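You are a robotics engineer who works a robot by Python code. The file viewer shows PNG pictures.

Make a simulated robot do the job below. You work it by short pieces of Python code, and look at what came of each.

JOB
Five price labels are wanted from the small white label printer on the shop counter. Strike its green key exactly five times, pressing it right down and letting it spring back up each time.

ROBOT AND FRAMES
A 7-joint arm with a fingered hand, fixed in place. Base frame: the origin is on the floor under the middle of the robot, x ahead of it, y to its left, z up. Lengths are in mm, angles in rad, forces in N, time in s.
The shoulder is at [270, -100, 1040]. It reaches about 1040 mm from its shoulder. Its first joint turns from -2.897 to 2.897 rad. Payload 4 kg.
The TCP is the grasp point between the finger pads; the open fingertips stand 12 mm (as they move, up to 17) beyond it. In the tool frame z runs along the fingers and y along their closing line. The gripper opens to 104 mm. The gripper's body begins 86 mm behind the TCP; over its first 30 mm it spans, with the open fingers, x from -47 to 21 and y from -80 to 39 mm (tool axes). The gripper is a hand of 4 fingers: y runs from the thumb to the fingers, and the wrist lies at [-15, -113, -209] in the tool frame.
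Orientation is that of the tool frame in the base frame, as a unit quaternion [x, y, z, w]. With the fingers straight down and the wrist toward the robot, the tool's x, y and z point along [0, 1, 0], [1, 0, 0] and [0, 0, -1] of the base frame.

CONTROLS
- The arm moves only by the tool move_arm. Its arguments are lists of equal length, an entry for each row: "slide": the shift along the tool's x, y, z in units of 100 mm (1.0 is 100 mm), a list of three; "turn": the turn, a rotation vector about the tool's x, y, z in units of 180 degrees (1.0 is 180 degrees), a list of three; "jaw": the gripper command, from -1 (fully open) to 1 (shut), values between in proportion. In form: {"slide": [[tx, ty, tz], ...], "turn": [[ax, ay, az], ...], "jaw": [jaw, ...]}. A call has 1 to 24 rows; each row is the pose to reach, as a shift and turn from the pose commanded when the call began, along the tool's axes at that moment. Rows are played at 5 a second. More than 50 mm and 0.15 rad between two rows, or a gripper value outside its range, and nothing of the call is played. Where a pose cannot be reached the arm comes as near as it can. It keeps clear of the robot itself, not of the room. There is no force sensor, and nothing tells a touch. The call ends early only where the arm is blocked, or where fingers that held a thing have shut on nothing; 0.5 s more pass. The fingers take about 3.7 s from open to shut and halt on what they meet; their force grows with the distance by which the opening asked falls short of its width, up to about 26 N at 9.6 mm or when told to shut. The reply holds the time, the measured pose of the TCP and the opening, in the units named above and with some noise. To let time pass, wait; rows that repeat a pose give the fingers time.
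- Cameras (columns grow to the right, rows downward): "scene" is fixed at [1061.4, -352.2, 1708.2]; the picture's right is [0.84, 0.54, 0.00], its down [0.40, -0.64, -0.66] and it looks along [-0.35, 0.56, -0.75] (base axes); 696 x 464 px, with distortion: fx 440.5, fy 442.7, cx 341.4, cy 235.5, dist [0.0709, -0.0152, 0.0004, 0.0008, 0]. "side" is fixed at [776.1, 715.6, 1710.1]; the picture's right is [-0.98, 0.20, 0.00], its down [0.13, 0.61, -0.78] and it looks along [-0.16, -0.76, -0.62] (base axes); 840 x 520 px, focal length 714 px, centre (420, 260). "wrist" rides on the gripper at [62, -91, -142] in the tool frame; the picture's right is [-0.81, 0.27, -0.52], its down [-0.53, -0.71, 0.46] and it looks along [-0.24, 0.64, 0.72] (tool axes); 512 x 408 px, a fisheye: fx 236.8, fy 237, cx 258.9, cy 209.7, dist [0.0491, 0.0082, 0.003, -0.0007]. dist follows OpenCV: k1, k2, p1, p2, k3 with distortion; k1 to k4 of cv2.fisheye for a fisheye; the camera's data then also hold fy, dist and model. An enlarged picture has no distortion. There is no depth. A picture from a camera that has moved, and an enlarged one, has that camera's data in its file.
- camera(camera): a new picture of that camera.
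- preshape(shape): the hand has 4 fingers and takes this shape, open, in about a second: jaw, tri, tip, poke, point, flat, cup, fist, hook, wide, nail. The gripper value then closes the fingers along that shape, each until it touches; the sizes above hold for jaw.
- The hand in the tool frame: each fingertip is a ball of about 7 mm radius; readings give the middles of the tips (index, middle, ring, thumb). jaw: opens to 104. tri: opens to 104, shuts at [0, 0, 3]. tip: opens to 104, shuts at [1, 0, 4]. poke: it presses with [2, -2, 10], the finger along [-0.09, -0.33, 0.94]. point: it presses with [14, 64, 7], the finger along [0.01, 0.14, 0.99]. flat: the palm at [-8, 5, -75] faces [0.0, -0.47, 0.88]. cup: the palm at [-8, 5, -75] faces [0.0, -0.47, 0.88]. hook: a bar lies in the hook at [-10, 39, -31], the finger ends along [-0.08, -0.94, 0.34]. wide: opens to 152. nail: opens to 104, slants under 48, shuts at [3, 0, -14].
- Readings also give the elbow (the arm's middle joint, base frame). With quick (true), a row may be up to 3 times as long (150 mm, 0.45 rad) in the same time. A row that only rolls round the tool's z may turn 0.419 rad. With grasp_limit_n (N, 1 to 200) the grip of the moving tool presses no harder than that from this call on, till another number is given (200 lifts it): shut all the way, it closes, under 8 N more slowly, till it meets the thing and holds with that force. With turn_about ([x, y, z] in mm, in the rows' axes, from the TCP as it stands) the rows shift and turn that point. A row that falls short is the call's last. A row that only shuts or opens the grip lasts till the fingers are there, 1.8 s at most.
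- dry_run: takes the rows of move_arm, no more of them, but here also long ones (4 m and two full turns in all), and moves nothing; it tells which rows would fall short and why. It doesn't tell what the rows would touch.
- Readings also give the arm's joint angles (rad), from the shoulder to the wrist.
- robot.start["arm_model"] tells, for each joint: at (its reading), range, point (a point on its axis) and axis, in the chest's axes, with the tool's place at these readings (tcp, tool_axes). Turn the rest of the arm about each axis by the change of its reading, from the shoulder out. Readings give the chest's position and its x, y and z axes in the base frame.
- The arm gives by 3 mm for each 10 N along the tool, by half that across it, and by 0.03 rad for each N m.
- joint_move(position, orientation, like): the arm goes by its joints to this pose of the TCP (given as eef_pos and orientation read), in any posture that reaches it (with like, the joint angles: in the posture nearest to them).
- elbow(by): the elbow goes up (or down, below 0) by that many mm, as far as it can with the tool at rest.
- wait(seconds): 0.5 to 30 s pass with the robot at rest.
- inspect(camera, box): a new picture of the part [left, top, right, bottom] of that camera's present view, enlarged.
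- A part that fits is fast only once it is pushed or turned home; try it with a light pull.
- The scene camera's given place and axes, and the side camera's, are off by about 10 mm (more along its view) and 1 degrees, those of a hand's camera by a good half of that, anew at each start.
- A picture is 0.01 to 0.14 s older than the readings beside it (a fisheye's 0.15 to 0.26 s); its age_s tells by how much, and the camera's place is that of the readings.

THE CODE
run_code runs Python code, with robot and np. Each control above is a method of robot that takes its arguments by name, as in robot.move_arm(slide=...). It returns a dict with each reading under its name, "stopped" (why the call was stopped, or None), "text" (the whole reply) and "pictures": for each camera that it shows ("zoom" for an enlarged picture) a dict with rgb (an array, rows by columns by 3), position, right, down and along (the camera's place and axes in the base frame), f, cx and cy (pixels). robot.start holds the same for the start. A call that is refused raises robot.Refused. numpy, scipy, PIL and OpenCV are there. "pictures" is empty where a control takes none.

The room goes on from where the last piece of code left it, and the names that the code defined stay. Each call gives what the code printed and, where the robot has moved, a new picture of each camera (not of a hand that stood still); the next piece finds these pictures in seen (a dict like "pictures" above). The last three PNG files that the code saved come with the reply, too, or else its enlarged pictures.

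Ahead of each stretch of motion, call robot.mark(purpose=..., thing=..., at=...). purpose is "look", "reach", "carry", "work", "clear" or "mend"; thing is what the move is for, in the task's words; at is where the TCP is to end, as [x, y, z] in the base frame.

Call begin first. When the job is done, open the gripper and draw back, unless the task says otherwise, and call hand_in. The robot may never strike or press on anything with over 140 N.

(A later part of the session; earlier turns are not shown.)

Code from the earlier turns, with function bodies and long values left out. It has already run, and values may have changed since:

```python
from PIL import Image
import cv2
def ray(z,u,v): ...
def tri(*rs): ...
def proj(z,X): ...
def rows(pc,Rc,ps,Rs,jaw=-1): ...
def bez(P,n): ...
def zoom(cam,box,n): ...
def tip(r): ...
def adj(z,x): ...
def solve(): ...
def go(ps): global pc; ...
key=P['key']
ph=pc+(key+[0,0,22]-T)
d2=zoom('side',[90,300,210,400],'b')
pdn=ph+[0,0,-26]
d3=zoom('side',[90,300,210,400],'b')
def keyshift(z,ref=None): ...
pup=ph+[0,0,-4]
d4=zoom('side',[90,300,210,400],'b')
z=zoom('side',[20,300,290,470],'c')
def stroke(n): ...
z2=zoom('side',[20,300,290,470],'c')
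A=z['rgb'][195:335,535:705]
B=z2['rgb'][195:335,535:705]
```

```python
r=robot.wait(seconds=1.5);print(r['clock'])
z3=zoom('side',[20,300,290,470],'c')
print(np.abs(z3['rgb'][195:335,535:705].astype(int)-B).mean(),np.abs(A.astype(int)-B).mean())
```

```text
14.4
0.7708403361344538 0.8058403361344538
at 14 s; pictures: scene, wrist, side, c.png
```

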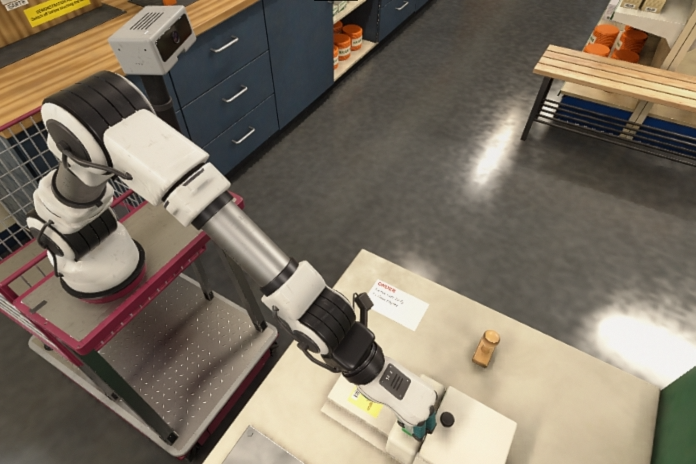

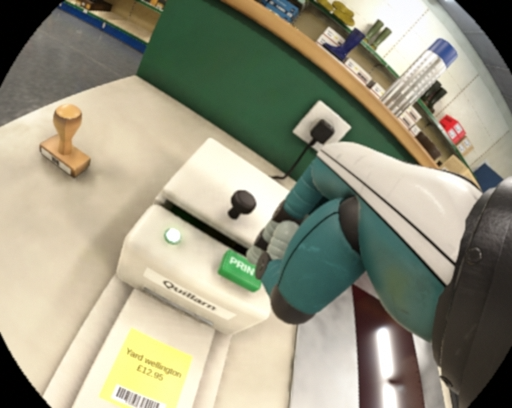

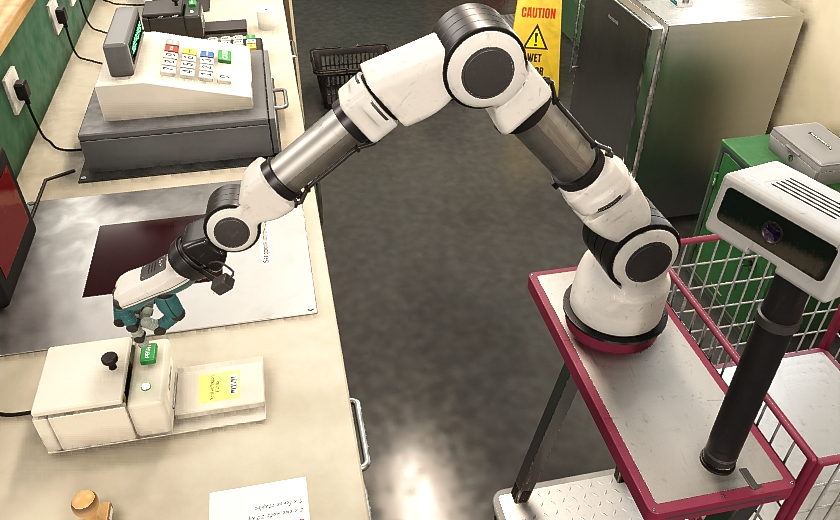

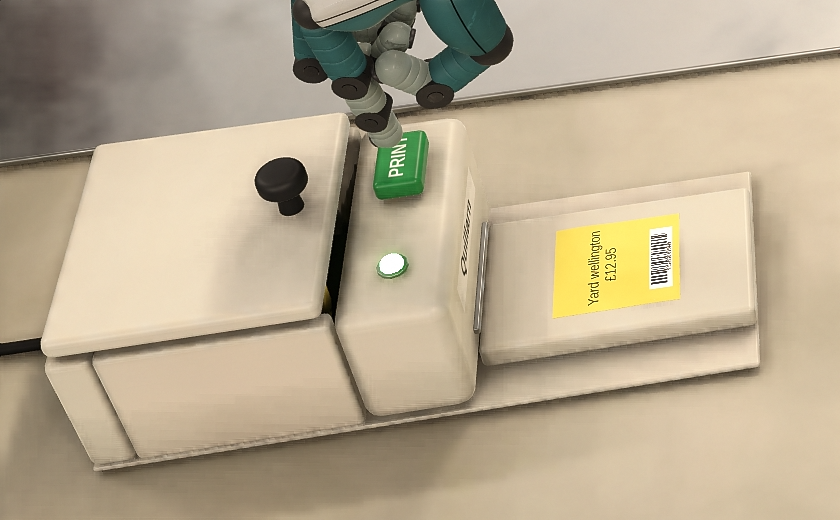

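```python
print(stroke(3))
```

```text
15.3 None cmd [1021.4  -76.7  963.4] eef [1020.4, -74.6, 971.8] tip [1021.1  -72.7  968.7] [1.9, 0.0, 3.2] [0.702, 0.704, 0.077, 0.074]
3 down (4.98, array([ 4.  , 12.75]), 0.79)
16.4 None cmd [1021.4  -76.7  985.4] eef [1019.0, -76.8, 987.9] tip [1019.5  -73.8  985.1] [3.0, -0.1, 2.9] [0.703, 0.704, 0.073, 0.07]
3 up (0.0, array([0., 0.]), 1.0)
True
at 16 s; pictures: scene, wrist, side, s3.png
```

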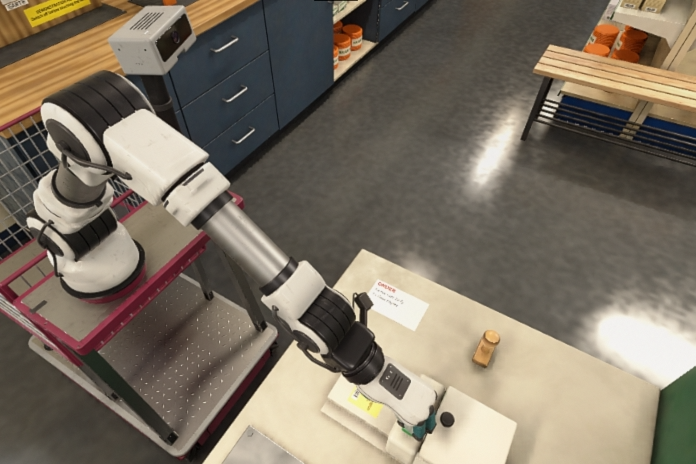

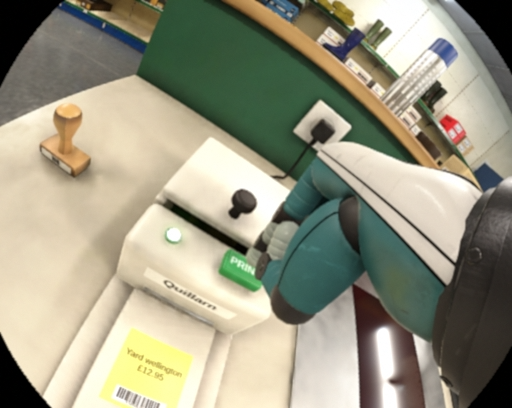

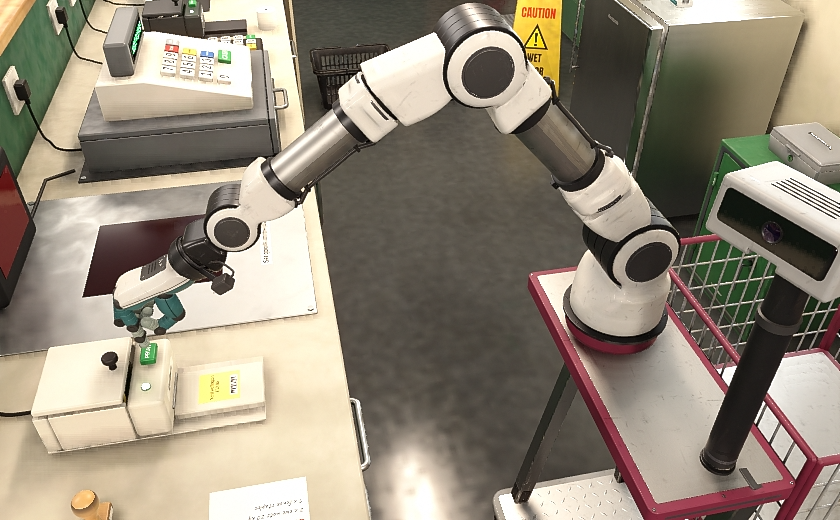

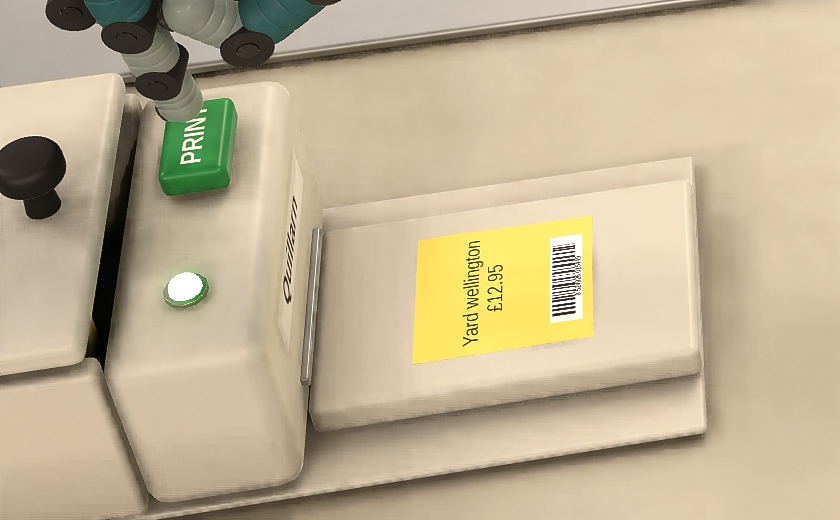

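```python
if stroke(4):
    robot.mark(purpose="work",thing="green key of the label printer",at=pdn.tolist())
    r=go([ph+[0,0,-z] for z in (13,21,26)])
    a=keyshift(robot.inspect(camera='side',box=[90,300,210,400])['pictures']['zoom']);print(5,'down',a)
    if a[0]>4.6:
        pe=pdn+[-110,0,170]
        robot.mark(purpose="clear",thing="green key of the label printer",at=pe.tolist())
        r=go([pdn+v for v in np.array([[0,0,7],[0,0,17],[-2,0,36],[-12,0,66],[-32,0,99],[-58,0,128],[-84,0,151],[-102,0,164],[-110,0,170]])])
        print(5,'up',keyshift(zoom('side',[90,300,210,400],'b')))
        zoom('scene',[310,340,530,464],'c')
```

```text
17.4 None cmd [1021.4  -76.7  963.4] eef [1020.8, -75.6, 971.0] tip [1022.5  -74.2  968.5] [1.4, 1.1, 2.8] [0.703, 0.703, 0.077, 0.074]
4 down (4.98, array([ 4.  , 12.75]), 0.8)
18.4 None cmd [1021.4  -76.7  985.4] eef [1019.5, -76.4, 986.4] tip [1021.1  -75.   983.9] [1.4, 1.1, 2.8] [0.703, 0.704, 0.073, 0.071]
4 up (0.0, array([0., 0.]), 1.0)
19.2 None cmd [1021.4  -76.7  963.4] eef [1020.5, -76.3, 970.6] tip [1021.3  -75.4  967.1] [0.9, 0.0, 3.6] [0.703, 0.704, 0.075, 0.074]
5 down (4.98, array([ 4.  , 12.75]), 0.83)
21.5 None cmd [ 911.4  -76.7 1133.4] eef [907.9, -75.5, 1136.8] tip [ 909.3  -71.9 1134.3] [3.6, 0.9, 2.8] [0.703, 0.704, 0.074, 0.071]
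5 up (0.0, array([0., 0.]), 1.0)
at 21 s; pictures: scene, wrist, side, s4.png, b.png, c.png
```

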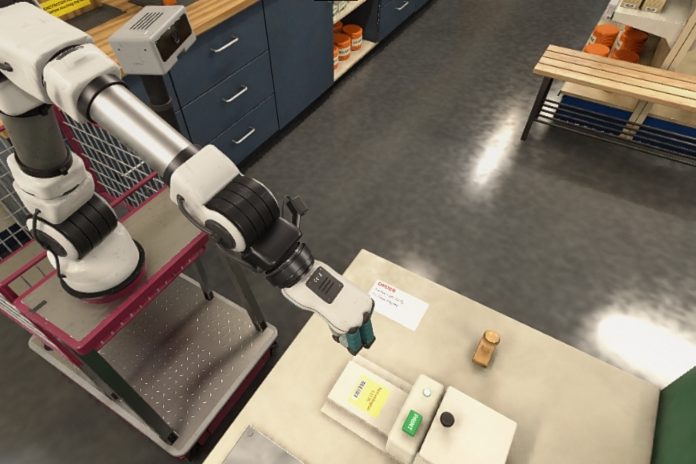

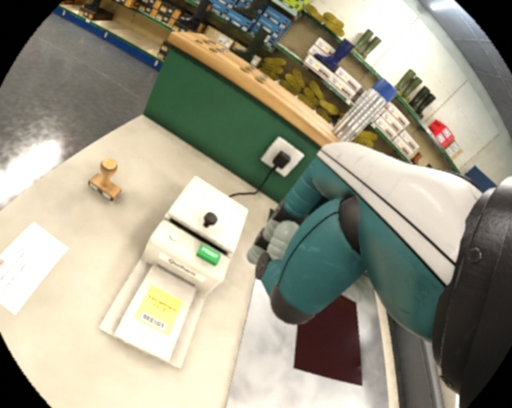

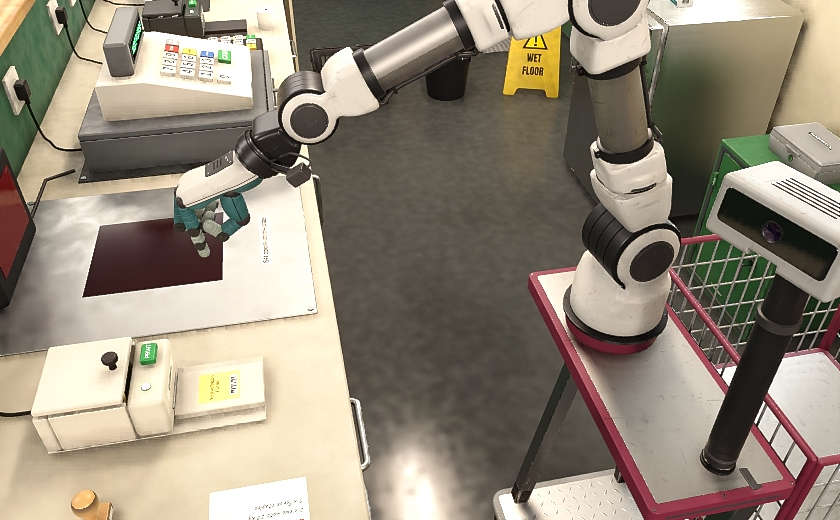

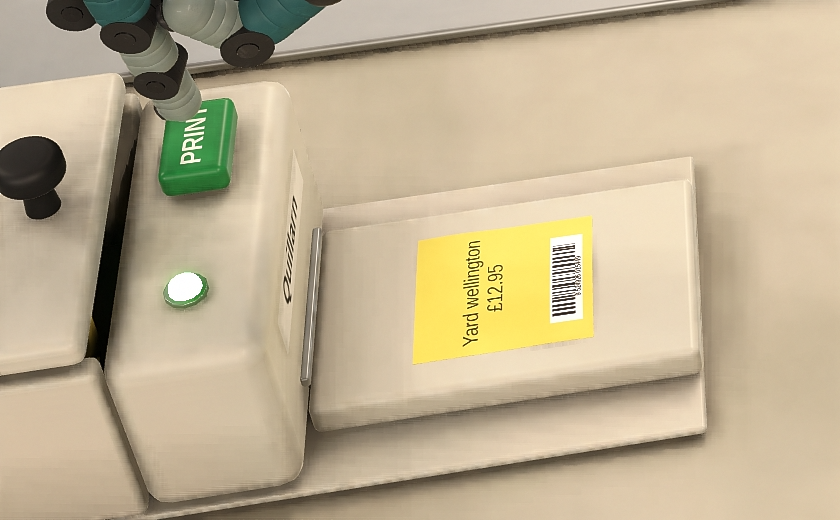

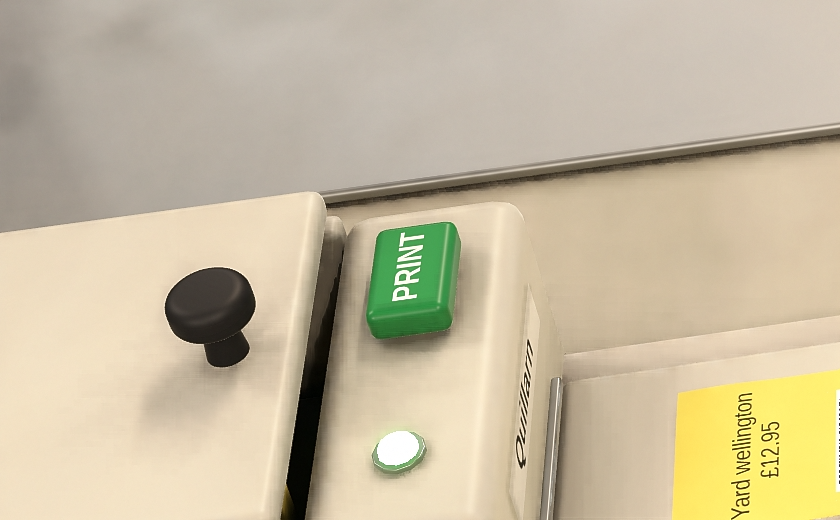

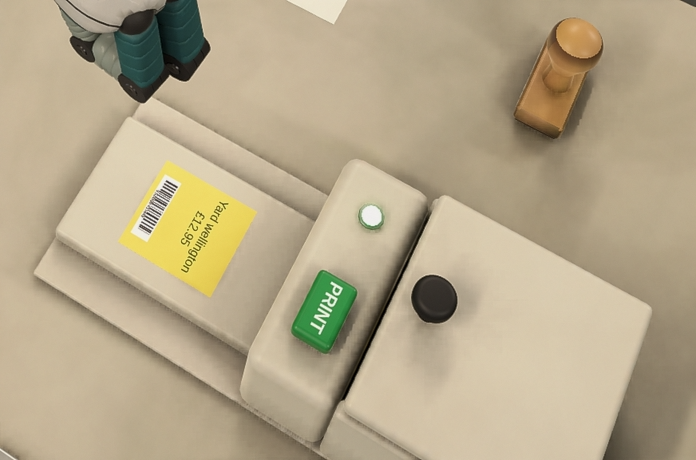

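```python
robot.mark(purpose="clear",thing="label printer",at=pe.tolist())
r=robot.preshape(shape="jaw");print(r['gripper_width'],r['eef_pos'])
```

```text
93.7 [909.0, -76.6, 1134.0]
at 22 s; pictures: scene, wrist, side
```

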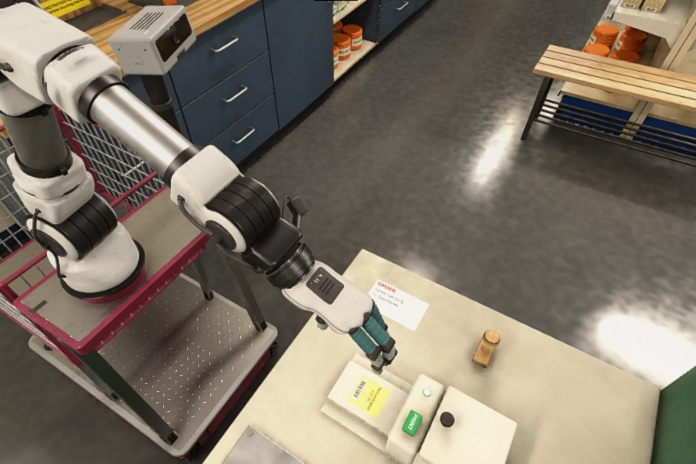

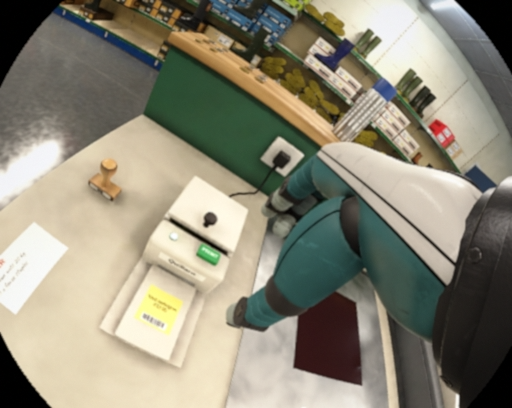

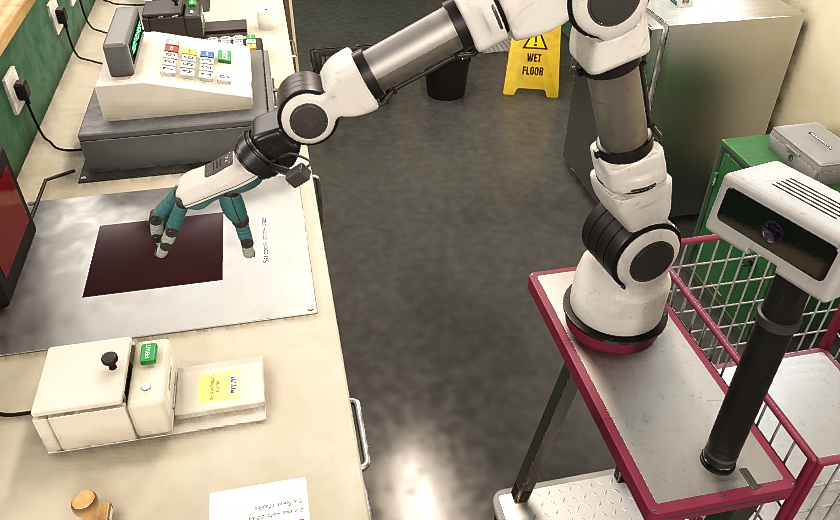

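Request:
hand_in()

```text
Handed in.
```

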